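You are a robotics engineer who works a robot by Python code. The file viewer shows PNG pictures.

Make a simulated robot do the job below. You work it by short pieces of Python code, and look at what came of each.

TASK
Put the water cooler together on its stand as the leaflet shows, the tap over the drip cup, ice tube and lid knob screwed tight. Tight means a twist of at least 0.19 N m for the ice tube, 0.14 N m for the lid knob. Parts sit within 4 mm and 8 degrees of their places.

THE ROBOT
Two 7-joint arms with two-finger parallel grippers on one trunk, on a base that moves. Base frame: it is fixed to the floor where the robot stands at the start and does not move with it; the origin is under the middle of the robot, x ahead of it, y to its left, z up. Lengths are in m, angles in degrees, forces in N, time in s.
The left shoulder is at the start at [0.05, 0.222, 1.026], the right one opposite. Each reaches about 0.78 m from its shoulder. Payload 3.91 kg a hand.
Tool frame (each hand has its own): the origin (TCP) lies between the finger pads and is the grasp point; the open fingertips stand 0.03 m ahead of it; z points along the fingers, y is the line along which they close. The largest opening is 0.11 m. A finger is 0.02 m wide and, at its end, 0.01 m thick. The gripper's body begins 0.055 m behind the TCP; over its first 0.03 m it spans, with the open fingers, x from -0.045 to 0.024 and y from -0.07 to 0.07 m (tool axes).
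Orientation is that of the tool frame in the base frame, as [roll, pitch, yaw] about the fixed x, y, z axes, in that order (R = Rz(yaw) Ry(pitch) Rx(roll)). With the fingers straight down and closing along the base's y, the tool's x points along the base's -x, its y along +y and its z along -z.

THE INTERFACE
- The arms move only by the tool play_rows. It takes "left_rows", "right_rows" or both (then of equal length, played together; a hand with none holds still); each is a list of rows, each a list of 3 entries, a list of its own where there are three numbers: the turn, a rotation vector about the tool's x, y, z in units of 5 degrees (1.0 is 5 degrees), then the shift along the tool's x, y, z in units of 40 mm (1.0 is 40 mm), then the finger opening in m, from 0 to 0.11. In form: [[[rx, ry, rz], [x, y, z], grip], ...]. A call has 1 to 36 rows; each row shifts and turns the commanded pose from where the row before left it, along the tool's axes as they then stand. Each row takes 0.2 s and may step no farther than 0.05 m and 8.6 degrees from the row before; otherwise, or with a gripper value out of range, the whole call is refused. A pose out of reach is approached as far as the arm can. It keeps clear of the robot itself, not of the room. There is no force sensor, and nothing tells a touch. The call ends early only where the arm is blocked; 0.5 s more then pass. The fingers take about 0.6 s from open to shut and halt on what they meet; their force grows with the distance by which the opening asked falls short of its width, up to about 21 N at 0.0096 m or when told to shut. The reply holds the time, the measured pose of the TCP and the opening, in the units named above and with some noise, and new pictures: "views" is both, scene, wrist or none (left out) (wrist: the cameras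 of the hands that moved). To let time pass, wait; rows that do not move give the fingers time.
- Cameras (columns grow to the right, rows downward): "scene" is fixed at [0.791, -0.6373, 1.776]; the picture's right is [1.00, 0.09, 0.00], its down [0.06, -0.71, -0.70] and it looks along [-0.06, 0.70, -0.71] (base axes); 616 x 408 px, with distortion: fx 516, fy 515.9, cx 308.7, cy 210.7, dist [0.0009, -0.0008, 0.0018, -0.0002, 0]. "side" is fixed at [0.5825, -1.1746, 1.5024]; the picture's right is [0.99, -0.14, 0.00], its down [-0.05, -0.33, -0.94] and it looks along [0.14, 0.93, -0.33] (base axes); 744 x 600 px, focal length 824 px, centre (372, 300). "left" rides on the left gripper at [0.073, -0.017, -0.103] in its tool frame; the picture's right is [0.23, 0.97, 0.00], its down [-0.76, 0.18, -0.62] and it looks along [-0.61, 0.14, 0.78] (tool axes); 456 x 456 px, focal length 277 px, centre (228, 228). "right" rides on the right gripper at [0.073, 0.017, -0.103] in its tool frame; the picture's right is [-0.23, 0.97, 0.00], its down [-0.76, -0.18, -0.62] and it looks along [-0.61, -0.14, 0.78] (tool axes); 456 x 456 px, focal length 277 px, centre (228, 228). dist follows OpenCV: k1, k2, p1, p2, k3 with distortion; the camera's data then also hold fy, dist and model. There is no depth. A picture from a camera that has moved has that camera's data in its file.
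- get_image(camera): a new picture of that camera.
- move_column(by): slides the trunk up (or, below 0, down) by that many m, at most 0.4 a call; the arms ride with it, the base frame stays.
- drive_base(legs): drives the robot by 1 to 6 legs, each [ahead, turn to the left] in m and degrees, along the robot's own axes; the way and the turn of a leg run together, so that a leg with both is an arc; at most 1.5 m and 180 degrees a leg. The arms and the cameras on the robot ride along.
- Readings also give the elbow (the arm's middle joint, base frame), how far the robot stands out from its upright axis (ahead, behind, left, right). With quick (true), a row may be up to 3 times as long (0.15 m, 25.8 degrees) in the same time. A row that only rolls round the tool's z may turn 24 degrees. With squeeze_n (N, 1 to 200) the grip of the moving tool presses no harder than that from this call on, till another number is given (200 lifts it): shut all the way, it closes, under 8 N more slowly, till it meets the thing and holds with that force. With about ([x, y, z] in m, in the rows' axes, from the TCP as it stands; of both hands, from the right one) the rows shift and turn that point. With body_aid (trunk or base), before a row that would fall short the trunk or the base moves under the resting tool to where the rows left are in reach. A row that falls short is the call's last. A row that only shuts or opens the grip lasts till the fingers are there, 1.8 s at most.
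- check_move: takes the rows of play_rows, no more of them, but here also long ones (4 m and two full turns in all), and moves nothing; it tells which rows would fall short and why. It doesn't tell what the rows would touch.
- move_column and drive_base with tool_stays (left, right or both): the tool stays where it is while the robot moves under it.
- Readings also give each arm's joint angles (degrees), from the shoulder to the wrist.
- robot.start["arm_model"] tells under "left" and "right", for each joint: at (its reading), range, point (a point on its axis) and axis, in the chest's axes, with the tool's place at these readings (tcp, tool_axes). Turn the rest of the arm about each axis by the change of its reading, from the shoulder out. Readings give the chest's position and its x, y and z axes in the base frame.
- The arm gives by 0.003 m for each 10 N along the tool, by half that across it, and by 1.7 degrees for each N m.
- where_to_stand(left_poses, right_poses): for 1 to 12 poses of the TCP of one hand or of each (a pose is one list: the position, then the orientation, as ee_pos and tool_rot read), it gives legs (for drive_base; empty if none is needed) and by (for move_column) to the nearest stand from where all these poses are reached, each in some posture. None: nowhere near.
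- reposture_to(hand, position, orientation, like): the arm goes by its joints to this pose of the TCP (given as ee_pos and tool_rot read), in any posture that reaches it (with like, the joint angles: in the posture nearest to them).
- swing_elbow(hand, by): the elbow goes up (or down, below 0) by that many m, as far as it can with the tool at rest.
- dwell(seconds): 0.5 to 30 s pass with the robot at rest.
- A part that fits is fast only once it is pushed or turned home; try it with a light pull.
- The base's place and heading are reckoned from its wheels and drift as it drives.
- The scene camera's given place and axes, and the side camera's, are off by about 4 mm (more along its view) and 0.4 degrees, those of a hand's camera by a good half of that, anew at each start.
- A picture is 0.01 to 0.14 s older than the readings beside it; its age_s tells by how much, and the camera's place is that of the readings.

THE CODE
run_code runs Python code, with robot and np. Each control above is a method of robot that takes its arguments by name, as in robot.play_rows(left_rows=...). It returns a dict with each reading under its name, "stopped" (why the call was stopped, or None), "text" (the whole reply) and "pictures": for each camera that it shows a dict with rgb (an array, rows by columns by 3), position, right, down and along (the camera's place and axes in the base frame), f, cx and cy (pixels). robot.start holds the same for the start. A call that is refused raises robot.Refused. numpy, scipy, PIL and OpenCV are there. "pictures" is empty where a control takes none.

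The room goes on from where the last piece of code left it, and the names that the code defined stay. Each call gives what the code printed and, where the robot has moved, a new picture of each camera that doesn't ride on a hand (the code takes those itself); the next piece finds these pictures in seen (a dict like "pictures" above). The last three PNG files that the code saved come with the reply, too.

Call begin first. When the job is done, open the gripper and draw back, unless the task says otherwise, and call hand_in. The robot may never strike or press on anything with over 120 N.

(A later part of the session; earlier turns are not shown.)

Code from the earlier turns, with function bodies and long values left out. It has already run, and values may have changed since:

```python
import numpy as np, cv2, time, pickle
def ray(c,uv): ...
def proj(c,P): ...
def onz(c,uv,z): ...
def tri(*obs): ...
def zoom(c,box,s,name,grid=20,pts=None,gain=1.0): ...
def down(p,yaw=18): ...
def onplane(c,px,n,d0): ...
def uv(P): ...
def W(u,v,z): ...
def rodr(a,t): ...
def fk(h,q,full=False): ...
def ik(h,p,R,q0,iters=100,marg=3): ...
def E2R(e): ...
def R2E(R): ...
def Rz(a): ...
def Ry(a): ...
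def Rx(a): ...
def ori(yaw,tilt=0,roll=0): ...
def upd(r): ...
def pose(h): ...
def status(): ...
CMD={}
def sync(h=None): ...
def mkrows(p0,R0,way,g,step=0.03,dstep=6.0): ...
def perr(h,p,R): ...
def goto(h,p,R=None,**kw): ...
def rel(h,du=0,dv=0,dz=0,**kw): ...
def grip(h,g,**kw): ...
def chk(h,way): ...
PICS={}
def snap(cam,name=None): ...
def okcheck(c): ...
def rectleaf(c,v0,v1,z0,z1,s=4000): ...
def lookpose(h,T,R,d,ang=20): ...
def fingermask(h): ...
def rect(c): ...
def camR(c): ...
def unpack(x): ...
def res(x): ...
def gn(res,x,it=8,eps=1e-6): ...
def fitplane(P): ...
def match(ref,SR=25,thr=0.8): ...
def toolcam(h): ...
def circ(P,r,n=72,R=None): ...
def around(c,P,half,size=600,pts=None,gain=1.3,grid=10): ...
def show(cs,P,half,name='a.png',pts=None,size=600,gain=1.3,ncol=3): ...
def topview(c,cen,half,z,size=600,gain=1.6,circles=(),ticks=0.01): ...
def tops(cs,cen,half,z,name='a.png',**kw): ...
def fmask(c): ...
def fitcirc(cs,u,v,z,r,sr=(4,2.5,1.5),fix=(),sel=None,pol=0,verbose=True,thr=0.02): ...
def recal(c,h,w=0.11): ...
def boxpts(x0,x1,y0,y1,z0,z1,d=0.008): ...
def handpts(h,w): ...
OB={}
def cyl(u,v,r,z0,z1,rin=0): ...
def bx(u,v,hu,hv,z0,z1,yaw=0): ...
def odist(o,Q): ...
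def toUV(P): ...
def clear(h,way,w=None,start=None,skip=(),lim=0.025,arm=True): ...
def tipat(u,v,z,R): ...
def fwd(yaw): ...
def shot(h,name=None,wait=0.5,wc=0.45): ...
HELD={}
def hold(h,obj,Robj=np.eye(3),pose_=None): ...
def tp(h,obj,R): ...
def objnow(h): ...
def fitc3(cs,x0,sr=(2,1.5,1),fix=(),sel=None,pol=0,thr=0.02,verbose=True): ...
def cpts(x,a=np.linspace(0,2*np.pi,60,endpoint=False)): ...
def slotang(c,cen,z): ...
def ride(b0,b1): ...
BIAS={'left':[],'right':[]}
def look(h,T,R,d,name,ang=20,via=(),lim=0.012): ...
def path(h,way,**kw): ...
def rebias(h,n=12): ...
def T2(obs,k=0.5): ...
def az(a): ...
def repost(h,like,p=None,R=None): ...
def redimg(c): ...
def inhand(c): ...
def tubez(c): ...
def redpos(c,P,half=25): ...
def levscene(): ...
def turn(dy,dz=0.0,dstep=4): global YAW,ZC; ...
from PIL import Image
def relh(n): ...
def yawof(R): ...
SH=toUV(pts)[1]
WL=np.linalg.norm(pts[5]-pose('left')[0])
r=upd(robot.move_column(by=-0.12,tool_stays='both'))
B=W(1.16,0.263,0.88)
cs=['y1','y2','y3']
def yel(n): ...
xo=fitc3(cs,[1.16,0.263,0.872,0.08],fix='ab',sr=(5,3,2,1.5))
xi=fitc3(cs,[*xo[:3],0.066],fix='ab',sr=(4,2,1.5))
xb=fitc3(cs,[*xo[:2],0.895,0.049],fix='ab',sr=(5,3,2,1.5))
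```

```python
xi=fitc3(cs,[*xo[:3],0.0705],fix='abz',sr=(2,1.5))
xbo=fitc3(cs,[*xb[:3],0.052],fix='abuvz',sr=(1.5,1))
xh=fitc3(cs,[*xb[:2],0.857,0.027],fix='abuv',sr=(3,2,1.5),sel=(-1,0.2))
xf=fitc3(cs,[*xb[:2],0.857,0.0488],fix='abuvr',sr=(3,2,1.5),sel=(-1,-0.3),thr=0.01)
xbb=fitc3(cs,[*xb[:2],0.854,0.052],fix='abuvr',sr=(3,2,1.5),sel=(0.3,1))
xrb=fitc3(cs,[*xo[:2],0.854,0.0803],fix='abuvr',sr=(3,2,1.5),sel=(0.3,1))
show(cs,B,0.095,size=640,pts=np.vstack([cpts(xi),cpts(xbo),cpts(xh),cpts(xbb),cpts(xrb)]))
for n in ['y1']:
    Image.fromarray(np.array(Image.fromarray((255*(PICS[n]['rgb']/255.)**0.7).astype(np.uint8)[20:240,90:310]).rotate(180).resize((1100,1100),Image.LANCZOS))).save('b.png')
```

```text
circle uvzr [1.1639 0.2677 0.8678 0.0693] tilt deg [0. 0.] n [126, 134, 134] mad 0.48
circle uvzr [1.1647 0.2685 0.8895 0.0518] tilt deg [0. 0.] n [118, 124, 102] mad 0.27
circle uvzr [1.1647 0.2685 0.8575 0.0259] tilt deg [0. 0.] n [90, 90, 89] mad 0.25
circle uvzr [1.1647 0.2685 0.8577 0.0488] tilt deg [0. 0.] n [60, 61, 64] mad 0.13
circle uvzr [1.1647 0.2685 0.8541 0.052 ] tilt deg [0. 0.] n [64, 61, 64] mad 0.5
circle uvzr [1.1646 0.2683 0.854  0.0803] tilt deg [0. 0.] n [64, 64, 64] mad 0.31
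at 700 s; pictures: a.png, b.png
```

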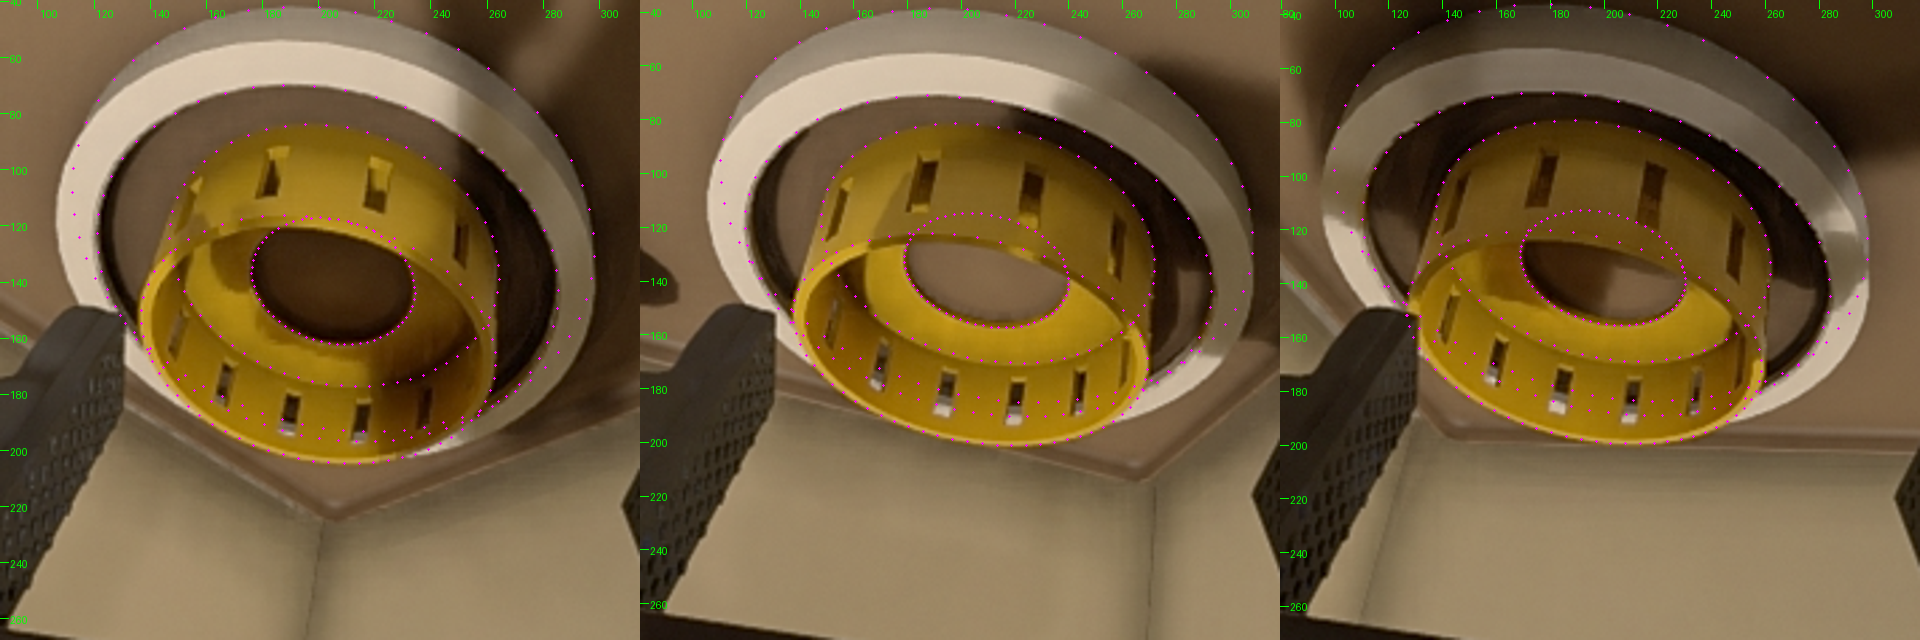

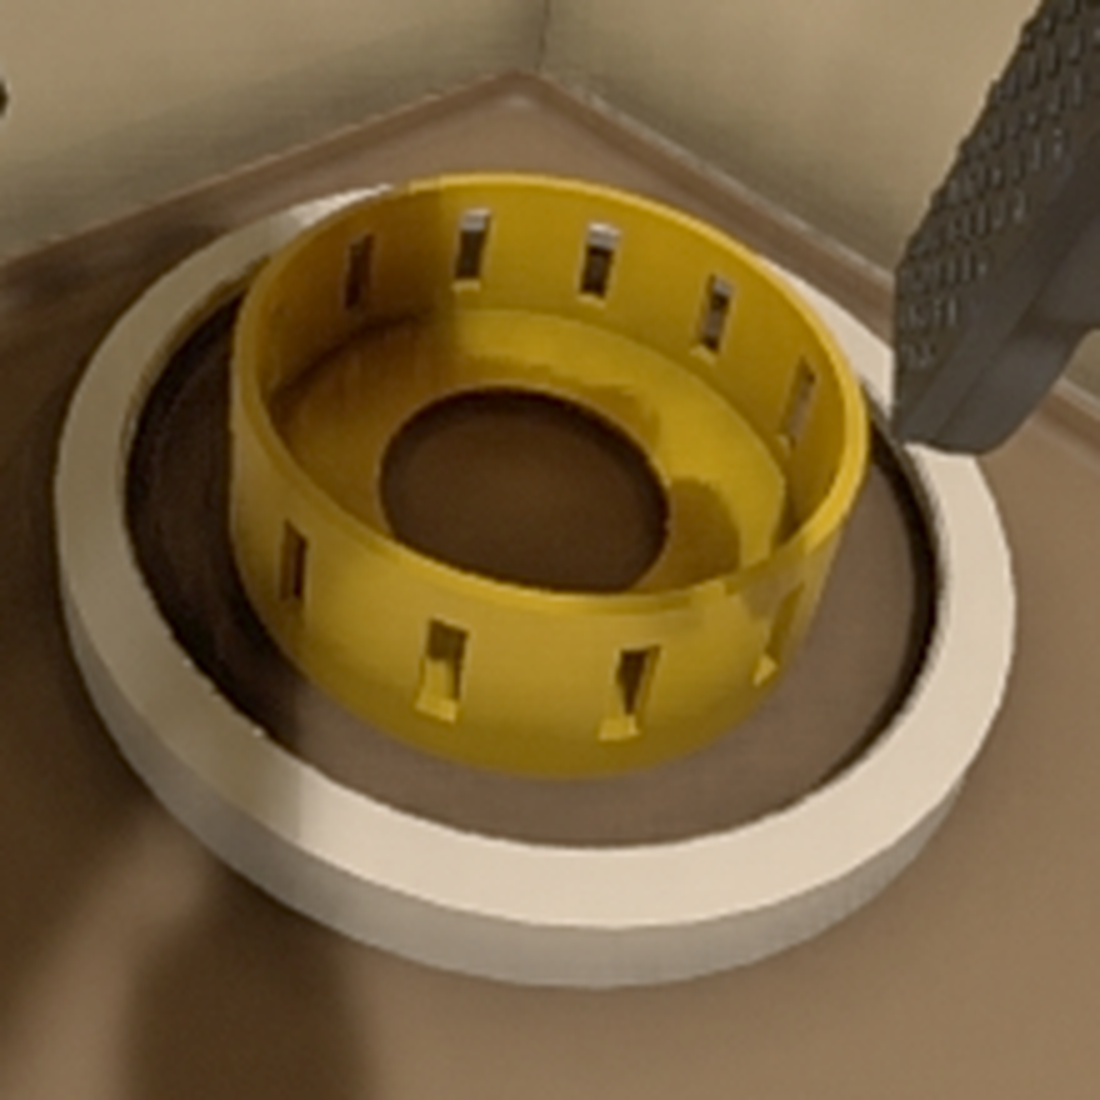

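```python
BK=np.array([1.1647,0.2685]); RG=np.array([1.1644,0.268])
OB['basket']=cyl(*BK,0.052,0.85,0.8895,0.0488); OB['bfloor']=cyl(*BK,0.052,0.85,0.858,0); OB['ring']=cyl(*RG,0.0803,0.85,0.868,0.0693)
BIAS['left']=BIAS['left'][-4:]; rebias('left',4)
def pinchpose(C,r,a,t,ztip,side=-1,back=0.0):
    R=ori(a,t); n=np.array([-np.sin(np.radians(a)),np.cos(np.radians(a))])*side
    d=uv(R[:,2]); hdir=np.array([np.cos(np.radians(a)),np.sin(np.radians(a))])
    tip=np.r_[C+r*n+hdir*back,ztip]
    return W(*(tip-0.03*d)),R
for a in (15,22,30):
  for t in (42,48):
    p,R=pinchpose(BK,0.0503,a,t,0.879,-1,0.007)
    w=uv(p)-WL*uv(R[:,2])-(SH-[0,0,0.12]); print(a,t,uv(p).round(4),'wrist',np.linalg.norm(w).round(3))
    clear('left',[(p,R)],0.02,start=(p+W(0,0,0.04),R))
```

```text
rebias left 4 [ 1.11 -1.18  1.26 -0.26  0.1   1.26] sd [0.61 1.4  0.45 0.03 0.09 0.11]
15 42 [1.1651 0.2165 0.9013] wrist 0.575
clear mm: {'ring-fing': 4, 'basket-fing': 5, 'bfloor-fing': 14, 'tray-fing': 19, 'holder-cam': 23, 'counter-fing': 23}
15 48 [1.1629 0.216  0.8991] wrist 0.563
clear mm: {'basket-fing': 4, 'ring-fing': 4, 'holder-cam': 12, 'bfloor-fing': 14, 'tray-fing': 19, 'counter-fing': 23, 'tray-cam': 25}
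22 42 [1.1714 0.217  0.9013] wrist 0.576
clear mm: {'ring-fing': 4, 'basket-fing': 5, 'bfloor-fing': 14, 'holder-cam': 16, 'tray-fing': 19, 'counter-fing': 23}
22 48 [1.1694 0.2161 0.8991] wrist 0.563
clear mm: {'basket-fing': 4, 'ring-fing': 4, 'holder-cam': 4, 'bfloor-fing': 14, 'tray-fing': 19, 'counter-fing': 23, 'tray-cam': 25}
30 42 [1.1785 0.2184 0.9013] wrist 0.58
clear mm: {'ring-fing': 4, 'basket-fing': 5, 'holder-cam': 14, 'bfloor-fing': 14, 'tray-fing': 19, 'counter-fing': 23}
30 48 [1.1766 0.2173 0.8991] wrist 0.566
clear mm: {'holder-cam': -1, 'basket-fing': 4, 'ring-fing': 4, 'bfloor-fing': 14, 'tray-fing': 19, 'counter-fing': 23, 'tray-cam': 25}
at 700 s; pictures: none, as the robot has not moved
```

```python
pg,Rg=pinchpose(BK,0.0503,15,45,0.8795,-1,0.007)
grip('left',0.024)
way=[(pg+W(-0.03,-0.01,0.065),Rg),(pg+W(-0.003,0,0.028),Rg)]
clear('left',way); path('left',way)
c=shot('left','y4'); print(c['dev'],c['rdev'].round(2))
x=fitc3([c],[*BK,0.8895,0.0488],fix='abr',sr=(3,2,1.5))
x2=fitc3([c],[*BK,0.8895,0.0488],fix='abrz',sr=(3,2,1.5))
show([c],W(*BK,0.885)+W(0,-0.03,0),0.08,size=900,pts=np.vstack([cpts(x)]))
```

```text
left width 0.0241
clear mm: {'basket-fing': 15}
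left at [1.1595 0.2181 0.9274] err mm [-1.4  1.9 -1.3] deg [-0.  -0.   0.6] w 0.0241 q [  89   58 -103   40  103  -36   -4]
[-0.3  1.5 -1.7] [-0.04  0.01  0.58]
circle uvzr [1.1653 0.2672 0.8908 0.0488] tilt deg [0. 0.] n [139] mad 0.14
circle uvzr [1.1668 0.27   0.8895 0.0488] tilt deg [0. 0.] n [115] mad 0.4
at 705 s; pictures: scene, side, a.png
```

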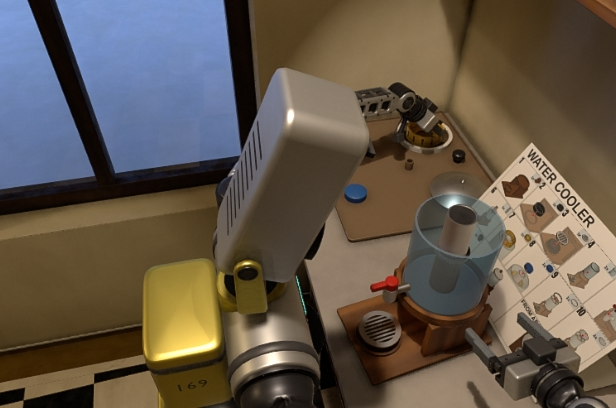

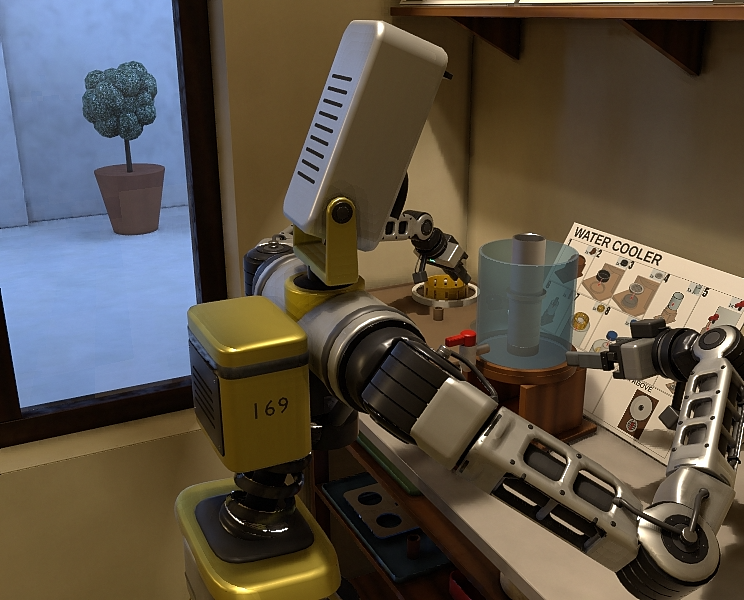

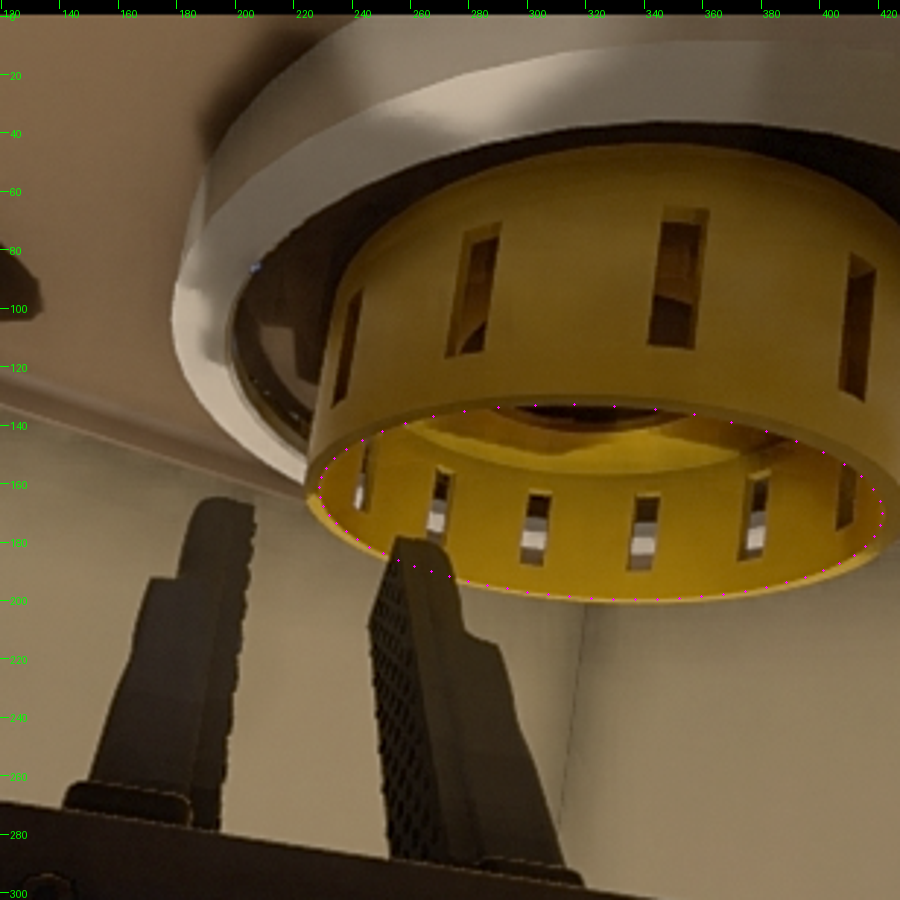

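```python
x=fitc3([inhand(c)],[*x[:3],0.0488],fix='abr',sr=(3,2,1.5))
BKc=x[:2].copy(); dzc=x[2]-0.8895
pg,Rg=pinchpose(BKc,0.0500,15,45,0.8795+dzc,-1,0.007)
path('left',[(pg+W(0,0,0.012),Rg),(pg,Rg)],step=0.006)
c=shot('left','y5'); print(c['dev']); x=fitc3([inhand(c)],[*BKc,0.8895+dzc,0.0488],fix='abr',sr=(3,2,1.5))
grip('left',0.0,squeeze_n=12)
c=shot('left','y6'); print(c['dev']); x=fitc3([inhand(c)],[*x[:3],0.0488],fix='r',sr=(3,2,1.5))
rel('left',0,0,0.008)
c=shot('left','y7'); print(c['dev']); x=fitc3([inhand(c)],[*(x[:3]+[0,0,0.008]),0.0488,*x[4:]],fix='r',sr=(3,2,1.5))
show(['y5','y6','y7'],W(*BK,0.885)+W(0,-0.03,0),0.08,size=640)
```

```text
circle uvzr [1.1659 0.2664 0.8918 0.0488] tilt deg [0. 0.] n [139] mad 0.13
left at [1.1649 0.2137 0.9031] err mm [-0.1 -0.6  0.1] deg [-0.  -0.   0.6] w 0.0241 q [  85   56 -102   38  105  -34   -6]
[ 0.3 -0.2 -0.2]
circle uvzr [1.1654 0.2678 0.8906 0.0488] tilt deg [0. 0.] n [112] mad 0.24
left width 0.0036
[ 0.3 -0.3 -0.1]
circle uvzr [1.1683 0.2733 0.8898 0.0488] tilt deg [0.7 1. ] n [89] mad 0.16
left at [1.1649 0.2155 0.9105] err mm [-0.2  1.2 -0.5] deg [-0.1 -0.2  0.6] w 0.0036 q [  86   56 -102   38  105  -34   -6]
[ 0.2  0.5 -0.2]
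circle uvzr [1.1687 0.2738 0.8977 0.0488] tilt deg [0.7 1.1] n [90] mad 0.17
at 710 s; pictures: scene, side, a.png
```

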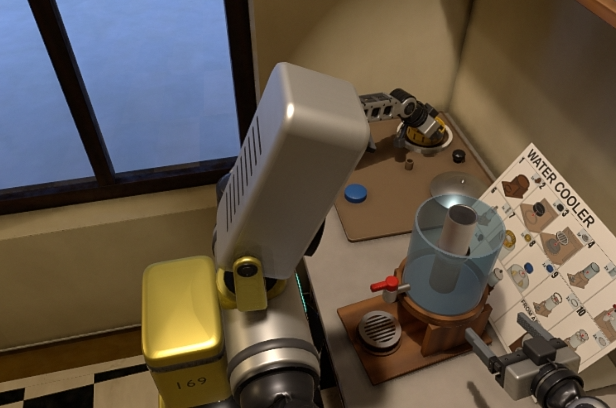

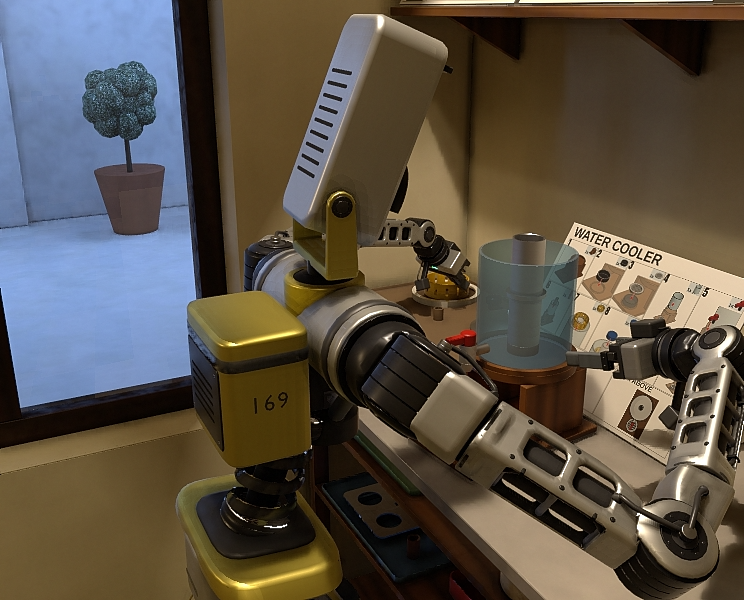

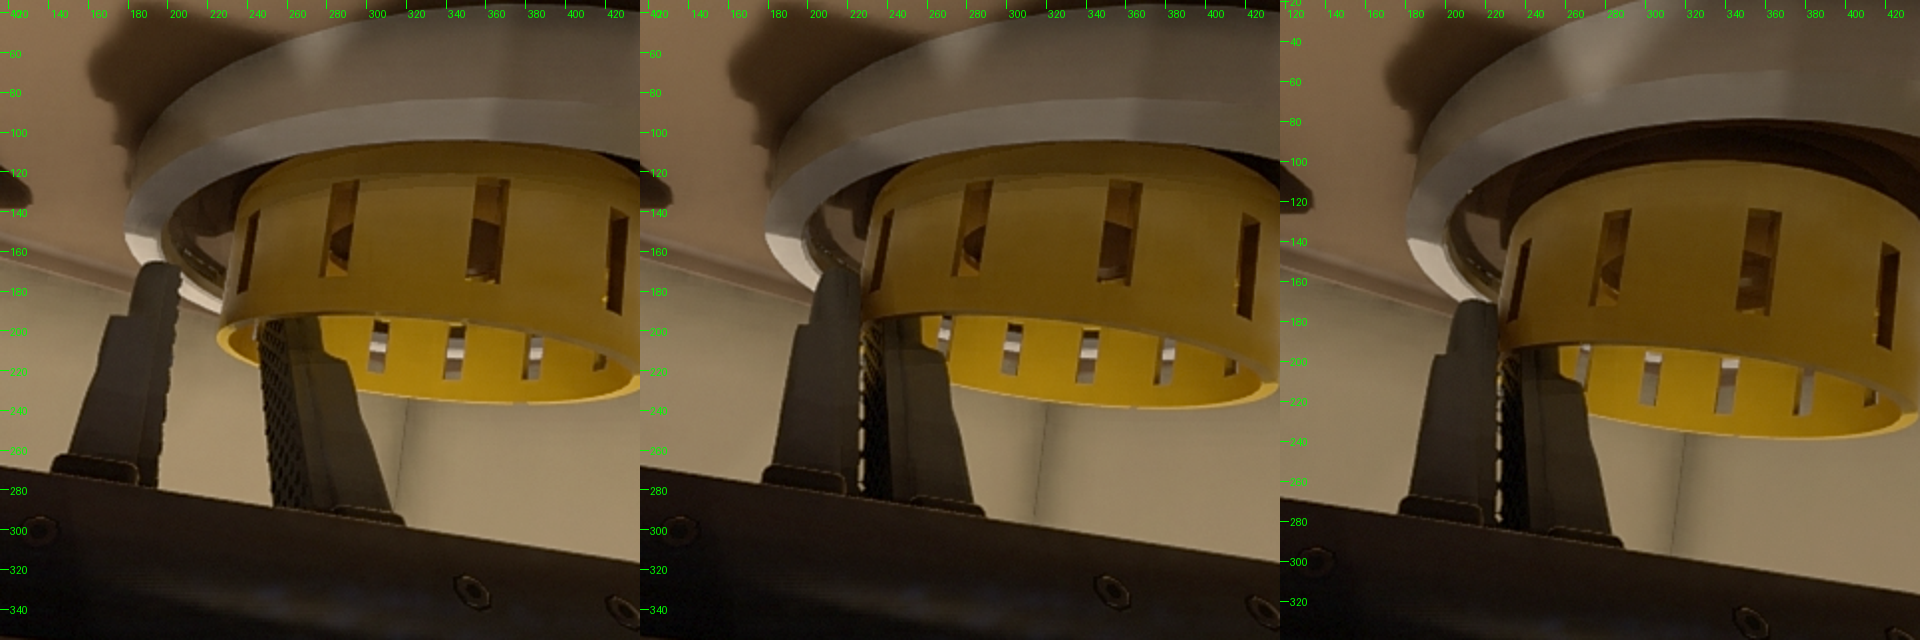

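```python
hold('left',W(*BKc+np.array([0.0005,0.001]),0.854+dzc+0.008))
del OB['basket'],OB['bfloor']
way=[tp('left',W(*BKc,0.915),Rg),tp('left',W(0.96,0.235,0.915),Rg),tp('left',W(0.96,0.235,0.864),Rg)]
clear('left',way); path('left',way)
c=shot('left','y8'); print(c['dev'],c['rdev'])
path('left',[tp('left',W(0.96,0.235,0.855),Rg)],step=0.004)
c=shot('left','y9'); print(c['dev'],c['rdev'])
show(['y8','y9'],W(0.96,0.235,0.875),0.09,size=640)
```

```text
clear mm: {}
left at [0.9597 0.1796 0.9125] err mm [ 1.  -2.4  1.8] deg [-0.1 -0.2  0.6] w 0.0038 q [ 104  103 -113  103   66  -39   27]
[ 1.3 -2.5  2.7] [-0.1723 -0.0339  0.4992]
left at [0.9607 0.1806 0.9028] err mm [ 2.  -1.4  1.1] deg [-0.2  0.   0.5] w 0.0038 q [ 103  102 -114  102   65  -37   28]
[ 1.1 -2.1  0.7] [-0.1724 -0.0577  0.4738]
at 715 s; pictures: scene, side, a.png
```

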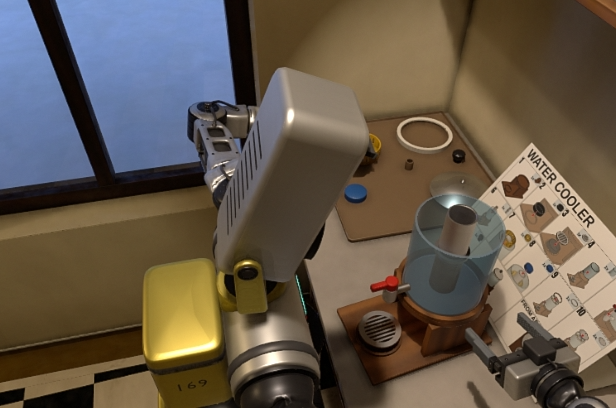

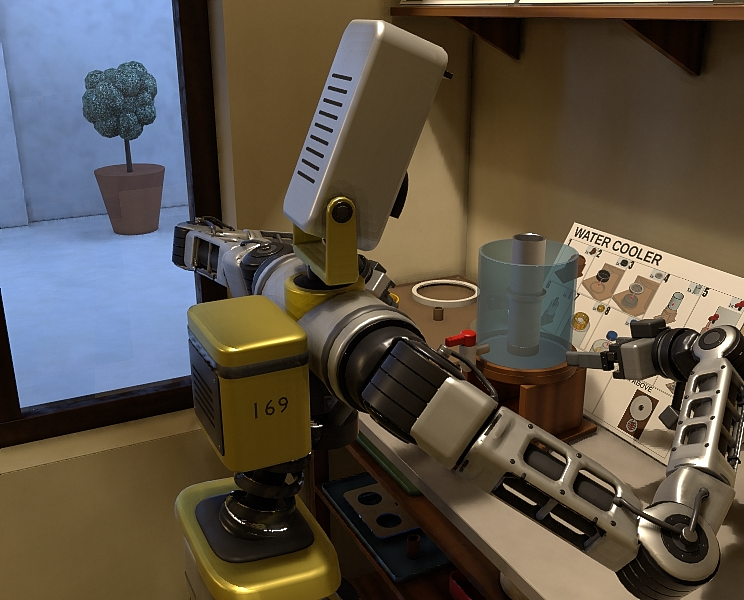

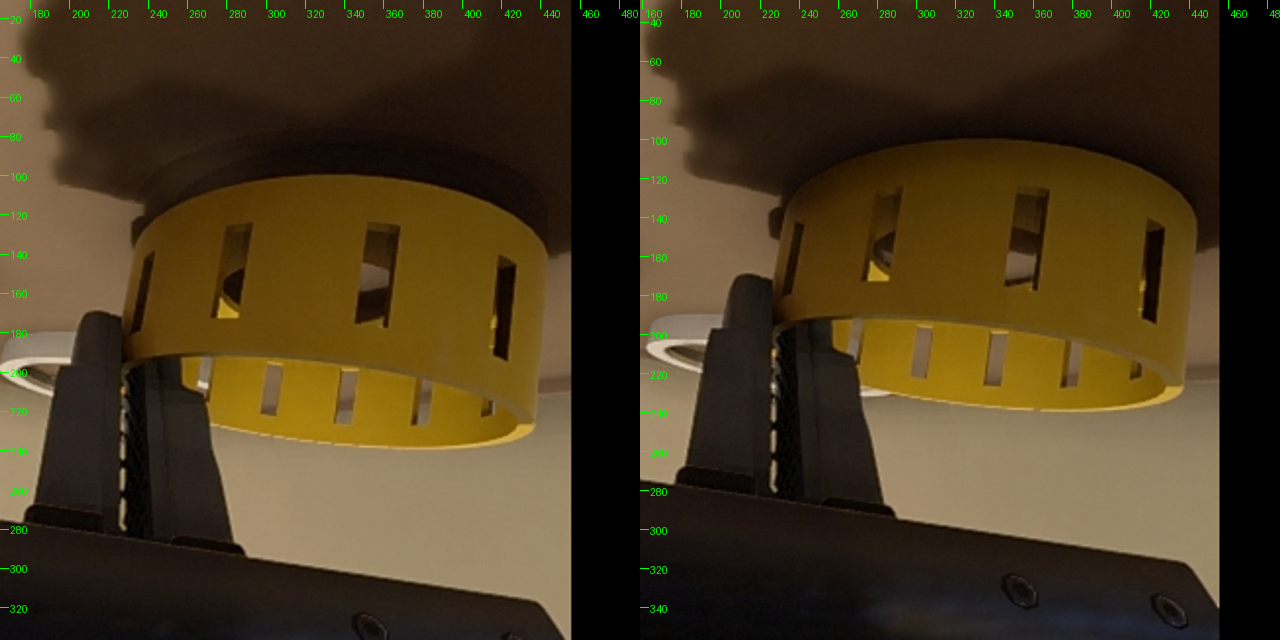

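```python
path('left',[tp('left',W(0.96,0.235,0.853),Rg)],step=0.004)
grip('left',0.024)
rel('left',0,0,0.04)
status()
BK=np.array([0.961,0.233])
OB['basket']=cyl(*BK,0.052,0.85,0.8895,0.0488); OB['bfloor']=cyl(*BK,0.052,0.85,0.858,0)
B=W(*BK,0.88)
look('left',B,ori(15,5),0.21,'y10',ang=22)
look('left',B,ori(-40,0),0.21,'y11',ang=22)
cs=['y10','y11']
xb=fitc3(cs,[*BK,0.8895,0.0488],fix='abr',sr=(4,2,1.5)); xh=fitc3(cs,[*xb[:2],0.8577,0.026],fix='abr',sr=(3,2,1.5))
show(cs,B,0.08,size=700,pts=np.vstack([cpts(xb),cpts(xh)]))
```

```text
left at [0.9605 0.1807 0.9027] err mm [ 1.8 -1.3  3. ] deg [ 0.1 -0.   0.7] w 0.0038 q [ 102  102 -114  102   65  -37   28]
left width 0.0236
left at [0.9598 0.1784 0.9406] err mm [ 1.1 -3.6  0.9] deg [-0.2  0.5  0.5] w 0.0236 q [ 104  104 -107  104   69  -45   24]
t 717.0 base uv [ 0.5384 -0.3889] hd -0.2 chest z 1.111 out [0.5, 0.293, 0.617, 0.498]
left uvz [0.9598 0.1784 0.9406] z [ 0.675  0.189 -0.713] y [-0.268  0.963  0.002] w 0.0236 q [103.6, 103.5, -107.1, 103.6, 69.3, -44.8, 23.9] elb [0.547 0.128 1.093]
right uvz [ 0.9685 -0.4897  1.0375] z [-0.085  0.947 -0.309] y [-0.996 -0.089  0.002] w 0.0897 q [49.3, 44.7, -35.5, 100.8, 123.3, -72.0, -54.2] elb [ 0.76  -0.81   0.978]
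clear mm: {'basket-fing': 25}
left at [0.9447 0.2449 0.9727] err mm [ 1.2 -1.   1.8] deg [-0.   0.2  0.5] w 0.0236 q [104  79 -98  59  90 -92  -4]
clear mm: {}
left at [0.9679 0.2479 0.972 ] err mm [ 0.4 -1.8  0.3] deg [0.2 0.1 0.4] w 0.0236 q [100  68 -95  42  89 -96 -66]
circle uvzr [0.9604 0.2331 0.8895 0.0488] tilt deg [0. 0.] n [115, 113] mad 0.24
circle uvzr [0.9603 0.233  0.8572 0.026 ] tilt deg [0. 0.] n [143, 136] mad 0.25
at 723 s; pictures: scene, side, a.png
```

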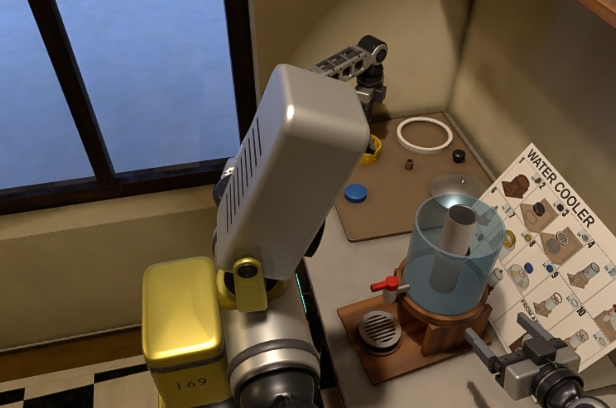

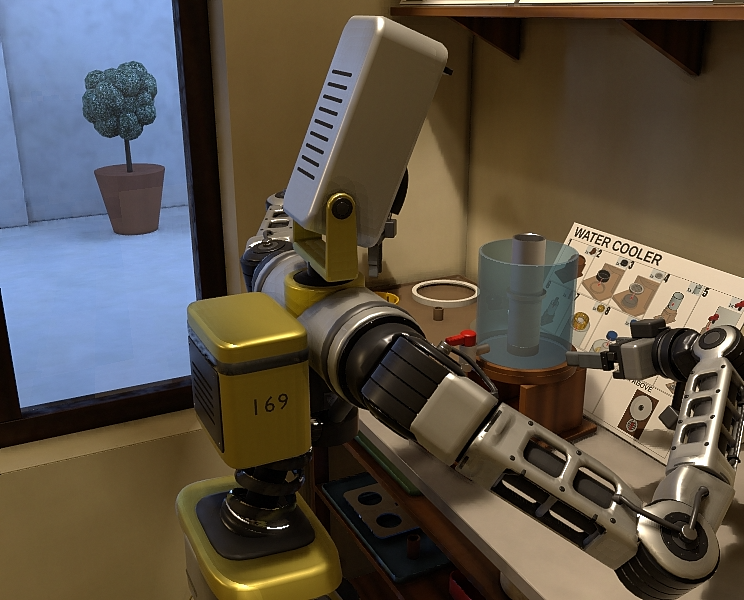

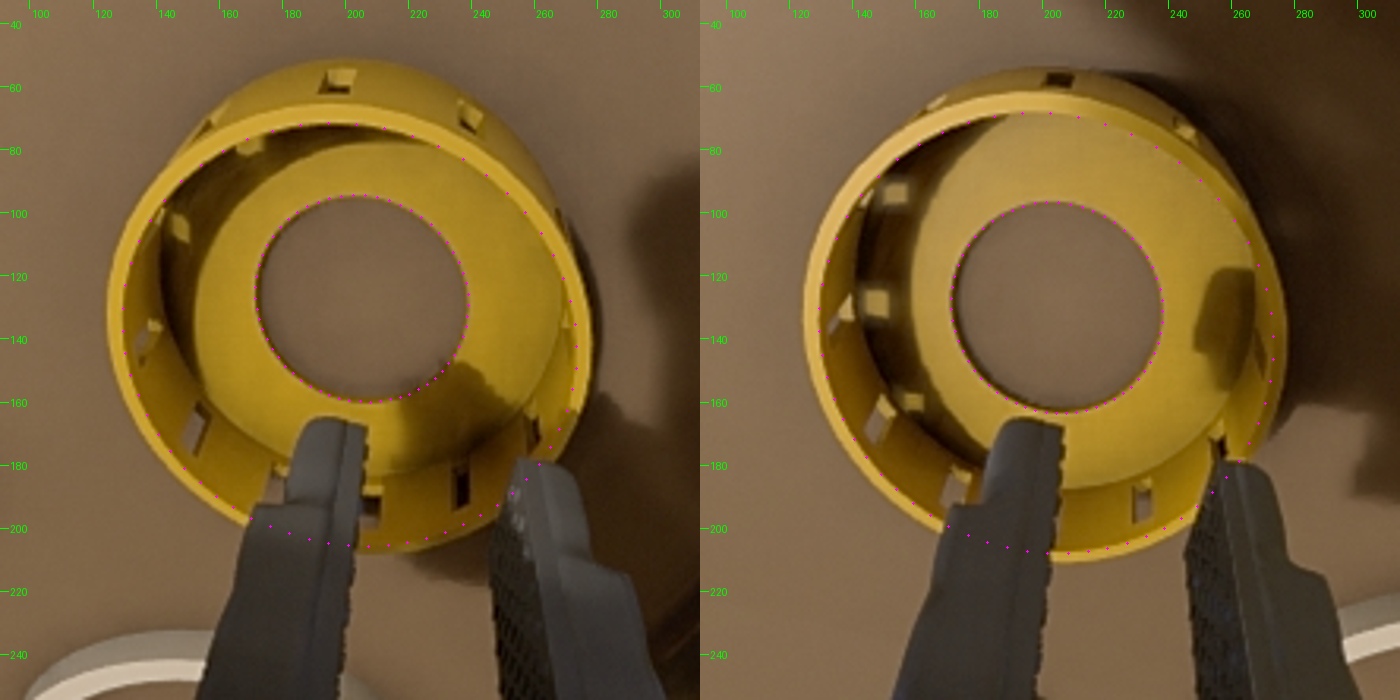

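```python
c=PICS['y11']
def toolpt(c,px,xplane=0.01):
    d=c['along']+c['right']*(px[0]-c['cx'])/c['f']+c['down']*(px[1]-c['cy'])/c['f']
    o=c['R'].T@(c['position']-c['tcp']); d=c['R'].T@d
    return o+d*(xplane-o[0])/d[0]
w=c['w']
P=[]
for zz in np.arange(0.03,-0.056,-0.005):
    for yy in (0,0.01,0.015,0.02):
        for s in (-1,1): P.append(c['tcp']+c['R']@np.array([0.01,s*(w/2+yy),zz]))
im=zoom(c,(120,150,330,300),6,None,grid=10,pts=proj(c,np.array(P)),gain=2.2); im.save('a.png')
```

```text
at 723 s; pictures: a.png
```

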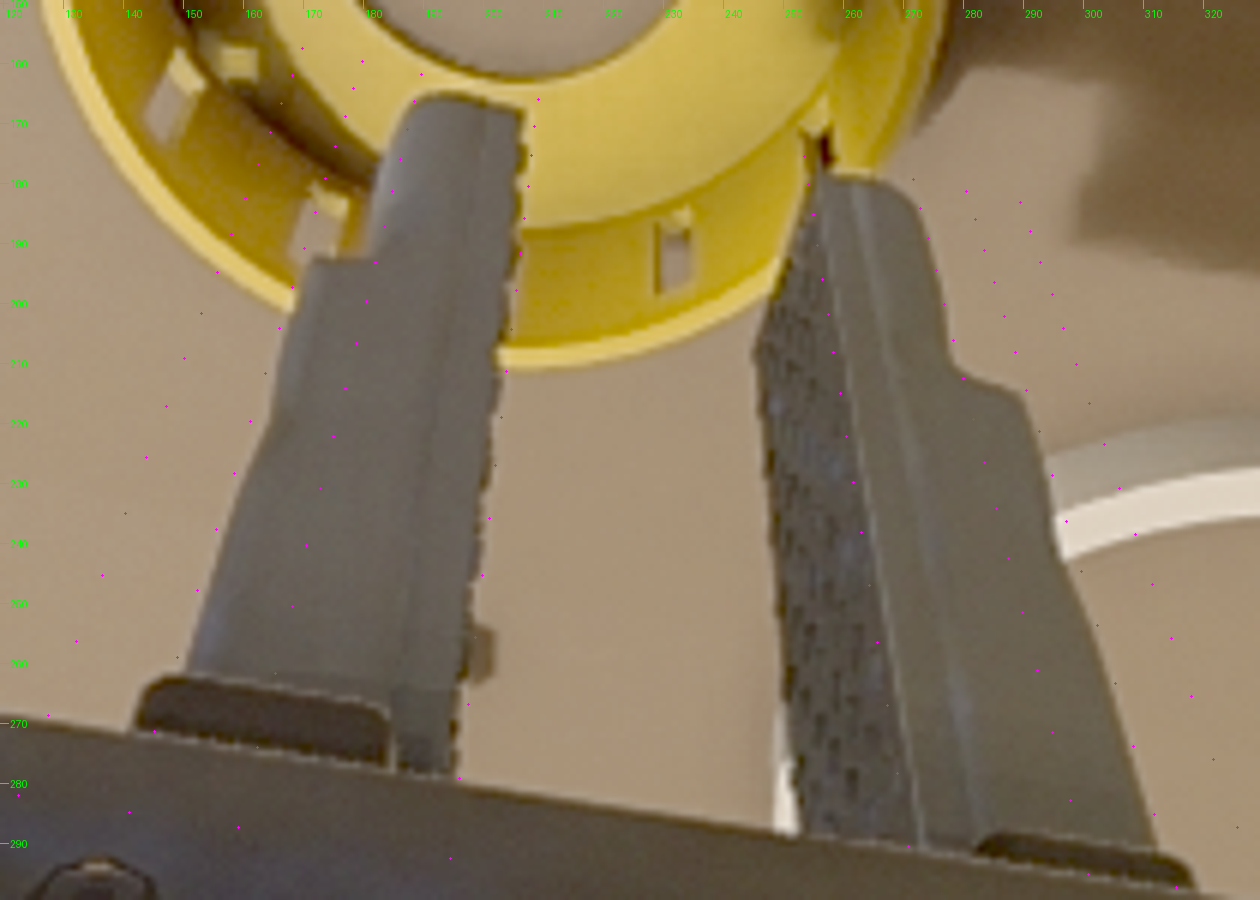

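```python
def handpts(h,w):
    s=-1 if h=='left' else 1
    f=np.vstack([boxpts(-0.01,0.01,k*w/2,k*(w/2+t),z0,z1,0.005) for k in(-1,1) for (t,z0,z1) in((0.01,0.03,0.005),(0.015,0.005,-0.04),(0.02,-0.04,-0.055))])
    b=np.vstack([boxpts(-0.045,0.024,-0.07,0.07,-0.055,-0.085),boxpts(-0.047,0.03,-0.055,0.055,-0.085,-0.12),boxpts(-0.042,0.042,-0.042,0.042,-0.12,-0.235)])
    cm=boxpts(0.055,0.11,s*0.02-0.022,s*0.02+0.022,-0.09,-0.15)
    return {'fing':f,'body':b,'cam':cm}
rebias('left',8)
BK=np.array([0.9604,0.2331])
pg,Rg=pinchpose(BK,0.0498,-45,0,0.8715,-1,0.0)
path('left',[(pg+W(0,0,0.05),Rg),(pg+W(0,0,0.026),Rg)])
c=shot('left','y12'); print(c['dev'],c['rdev'].round(2))
x=fitc3([inhand(c)],[*BK,0.8895,0.0488],fix='abr',sr=(3,2,1.5)); xh=fitc3([inhand(c)],[*x[:2],0.8575,0.026],fix='abr',sr=(3,2,1.5))
show([inhand(c)],W(*BK,0.885),0.08,size=900,pts=np.vstack([cpts(x),cpts(xh)]))
```

```text
rebias left 8 [ 1.4  -1.11  0.89 -0.01  0.13  0.43] sd [0.59 0.85 0.92 0.13 0.17 0.09]
left at [0.9237 0.1992 0.9281] err mm [-1.4  1.4  0.6] deg [0.  0.2 0.1] w 0.0236 q [ 95  84 -95  73  90 -90 -55]
[-1.   1.9  0.4] [0.   0.13 0.07]
circle uvzr [0.9587 0.2329 0.8935 0.0488] tilt deg [0. 0.] n [96] mad 0.24
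circle uvzr [0.9617 0.2309 0.857  0.026 ] tilt deg [0. 0.] n [101] mad 0.08
at 724 s; pictures: scene, side, a.png
```

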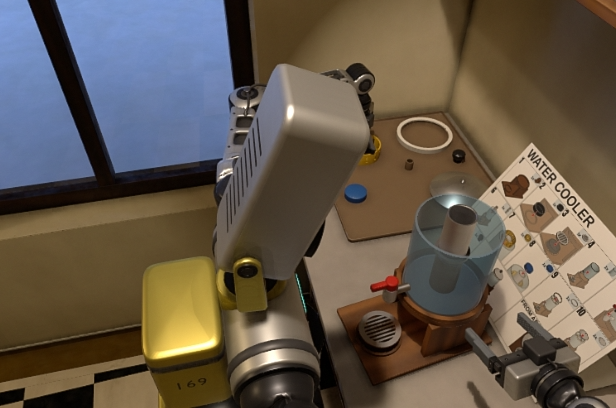

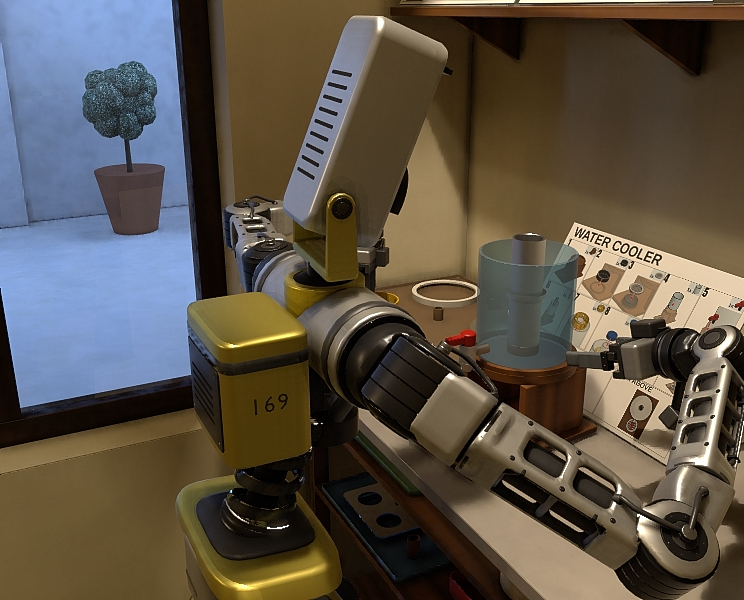

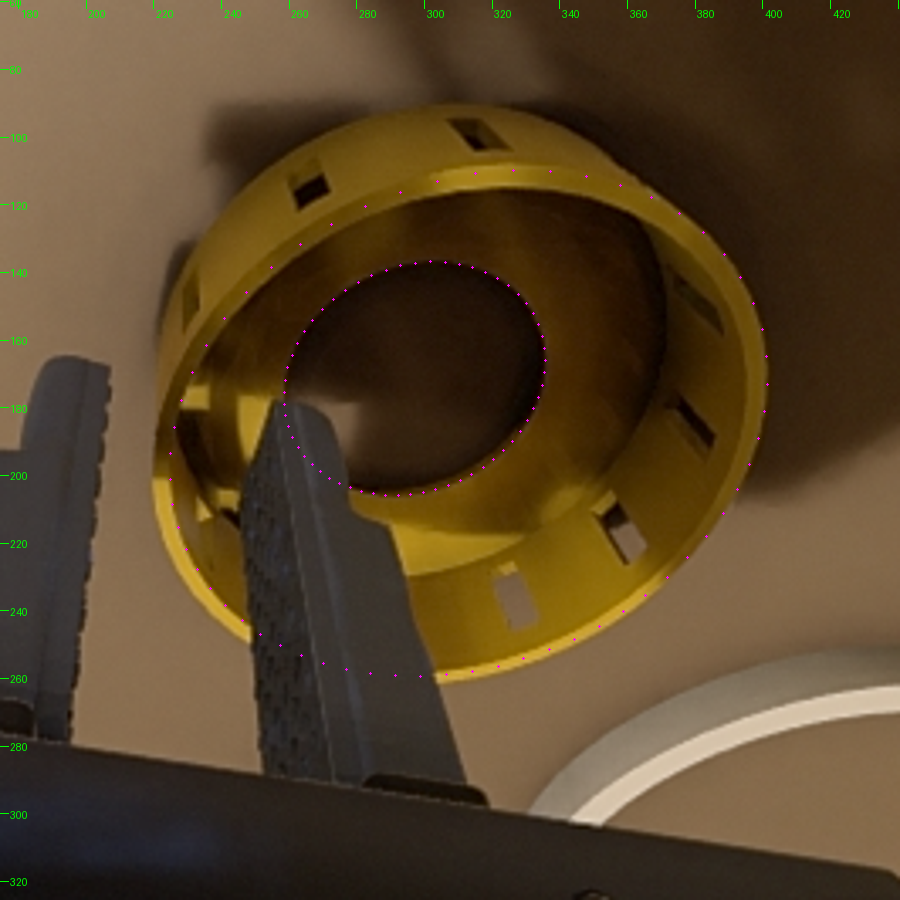

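```python
BKc=xh[:2].copy()
pg,Rg=pinchpose(BKc,0.0498,-45,0,0.8712,-1,0.0)
path('left',[(pg,Rg)],step=0.008)
grip('left',0.0,squeeze_n=14)
c=shot('left','y13'); print(c['dev'],c['rdev'].round(2))
xh=fitc3([inhand(c)],[*BKc,0.8572,0.026],fix='abr',sr=(3,2,1.5))
rel('left',0,0,0.06)
c=shot('left','y14'); print(c['dev'],c['rdev'].round(2))
xh=fitc3([inhand(c)],[*xh[:2],xh[2]+0.06,0.026],fix='abr',sr=(3,2,1.5))
xo=fitc3([inhand(c)],[*xh[:2],xh[2]+0.032,0.0518],fix='r',sr=(2,1.5,1))
xi_=fitc3([inhand(c)],[*xh[:2],xh[2]+0.032,0.0488],fix='r',sr=(2,1.5,1))
show([inhand(c)],W(*BK,0.945),0.075,size=900,pts=np.vstack([cpts(xo),cpts(xh),cpts(xi_)]))
```

```text
left at [0.9262 0.1967 0.8999] err mm [-0.3  0.9 -1.3] deg [0.  0.2 0.1] w 0.0236 q [ 91  83 -96  73  91 -85 -55]
left width 0.0034
[ 0.1  1.  -0.9] [-0.02  0.15  0.08]
circle uvzr [0.9619 0.2307 0.8584 0.026 ] tilt deg [0. 0.] n [107] mad 0.08
left at [0.9282 0.196  0.9643] err mm [1.8 0.3 3.1] deg [0.  0.2 0.1] w 0.0034 q [ 97  83 -90  73  89 -97 -54]
[1.3 0.3 2.4] [-0.02  0.12  0.08]
circle uvzr [0.9638 0.2307 0.9142 0.026 ] tilt deg [0. 0.] n [121] mad 0.23
circle uvzr [0.9621 0.2307 0.9489 0.0518] tilt deg [-1.2 -0.9] n [79] mad 0.2
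circle uvzr [0.9602 0.2298 0.9528 0.0488] tilt deg [-2.1 -1.9] n [66] mad 0.2
at 729 s; pictures: scene, side, a.png
```

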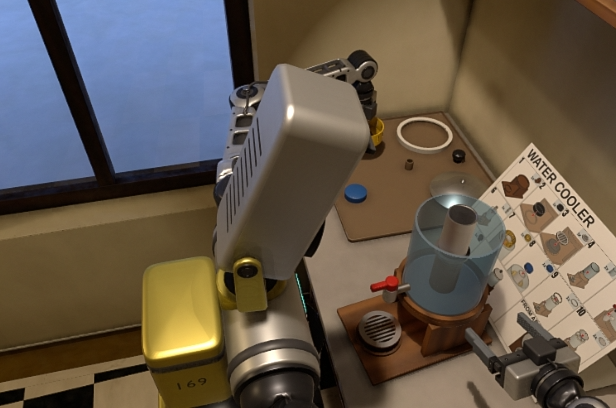

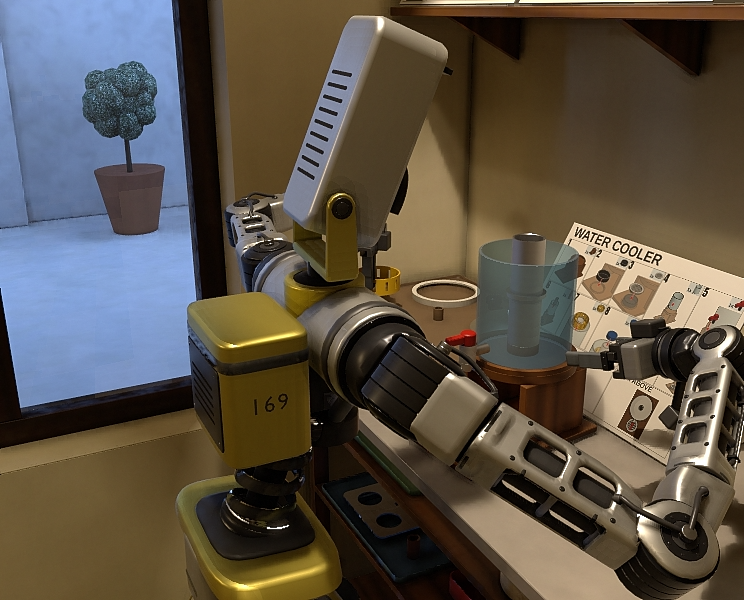

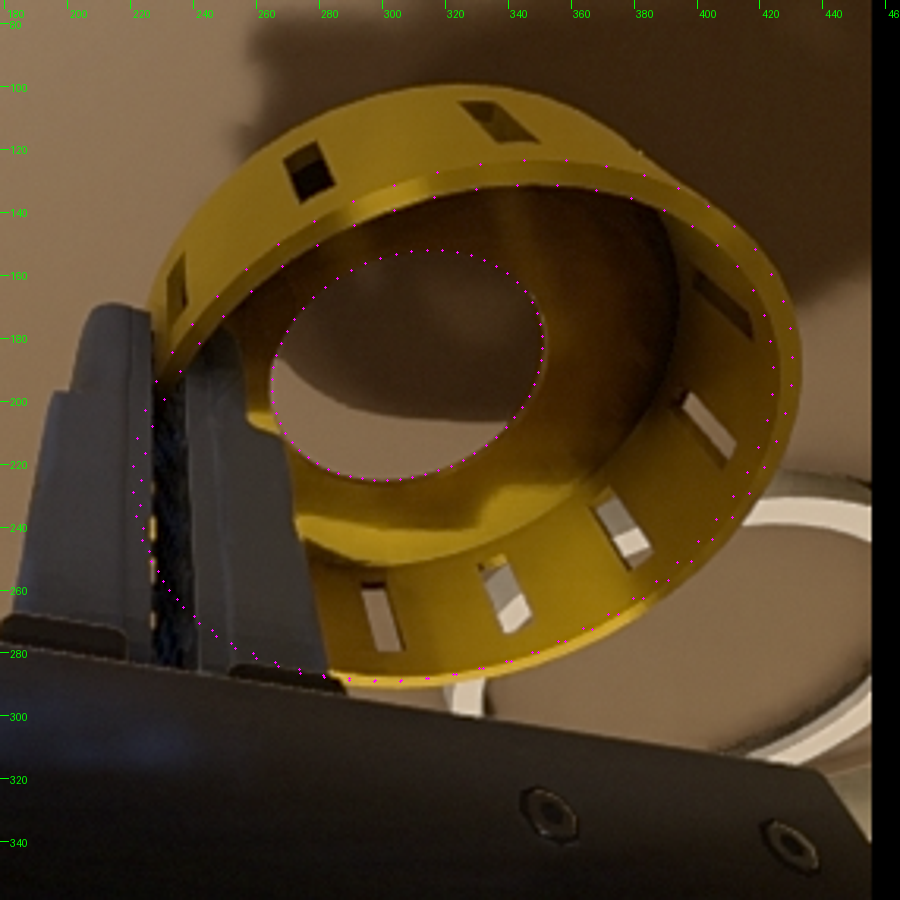

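```python
hold('left',W(0.9619,0.2307,0.8548+0.06))
print(HELD['left'][0])
del OB['basket'],OB['bfloor']
a=(255*(PICS['y13']['rgb']/255.)**0.55).astype(np.uint8)[80:300,210:450]; b=(255*(PICS['y14']['rgb']/255.)**0.55).astype(np.uint8)[80:300,210:450]
m=np.dstack([a[...,0],b[...,0],b[...,0]])
Image.fromarray(m).resize((1200,1100),Image.LANCZOS).save('a.png')
path('left',[tp('left',W(0.96,0.10,1.00),ori(-45,0))])
r=upd(robot.move_column(by=0.118,tool_stays='both')); print(r['stopped']); status()
```

```text
[-0.0003  0.0498  0.0464]
left at [0.9231 0.0653 1.0477] err mm [-1.5  0.2  1.3] deg [-0.   0.1  0.1] w 0.0034 q [ 102   80  -81   96   94 -111  -28]
None
t 732.6 base uv [ 0.5384 -0.3889] hd -0.2 chest z 1.2322 out [0.498, 0.293, 0.571, 0.489]
left uvz [0.9242 0.0648 1.0464] z [-0.004  0.001 -1.   ] y [ 0.706  0.708 -0.002] w 0.0034 q [93.5, 83.9, -93.2, 100.4, 90.4, -90.3, -28.1] elb [0.644 0.128 1.237]
right uvz [ 0.9692 -0.4894  1.036 ] z [-0.087  0.947 -0.311] y [-0.996 -0.09   0.003] w 0.0897 q [36.1, 42.6, -38.5, 94.6, 120.1, -69.3, -71.6] elb [ 0.731 -0.801  1.058]
at 733 s; pictures: scene, side, a.png
```

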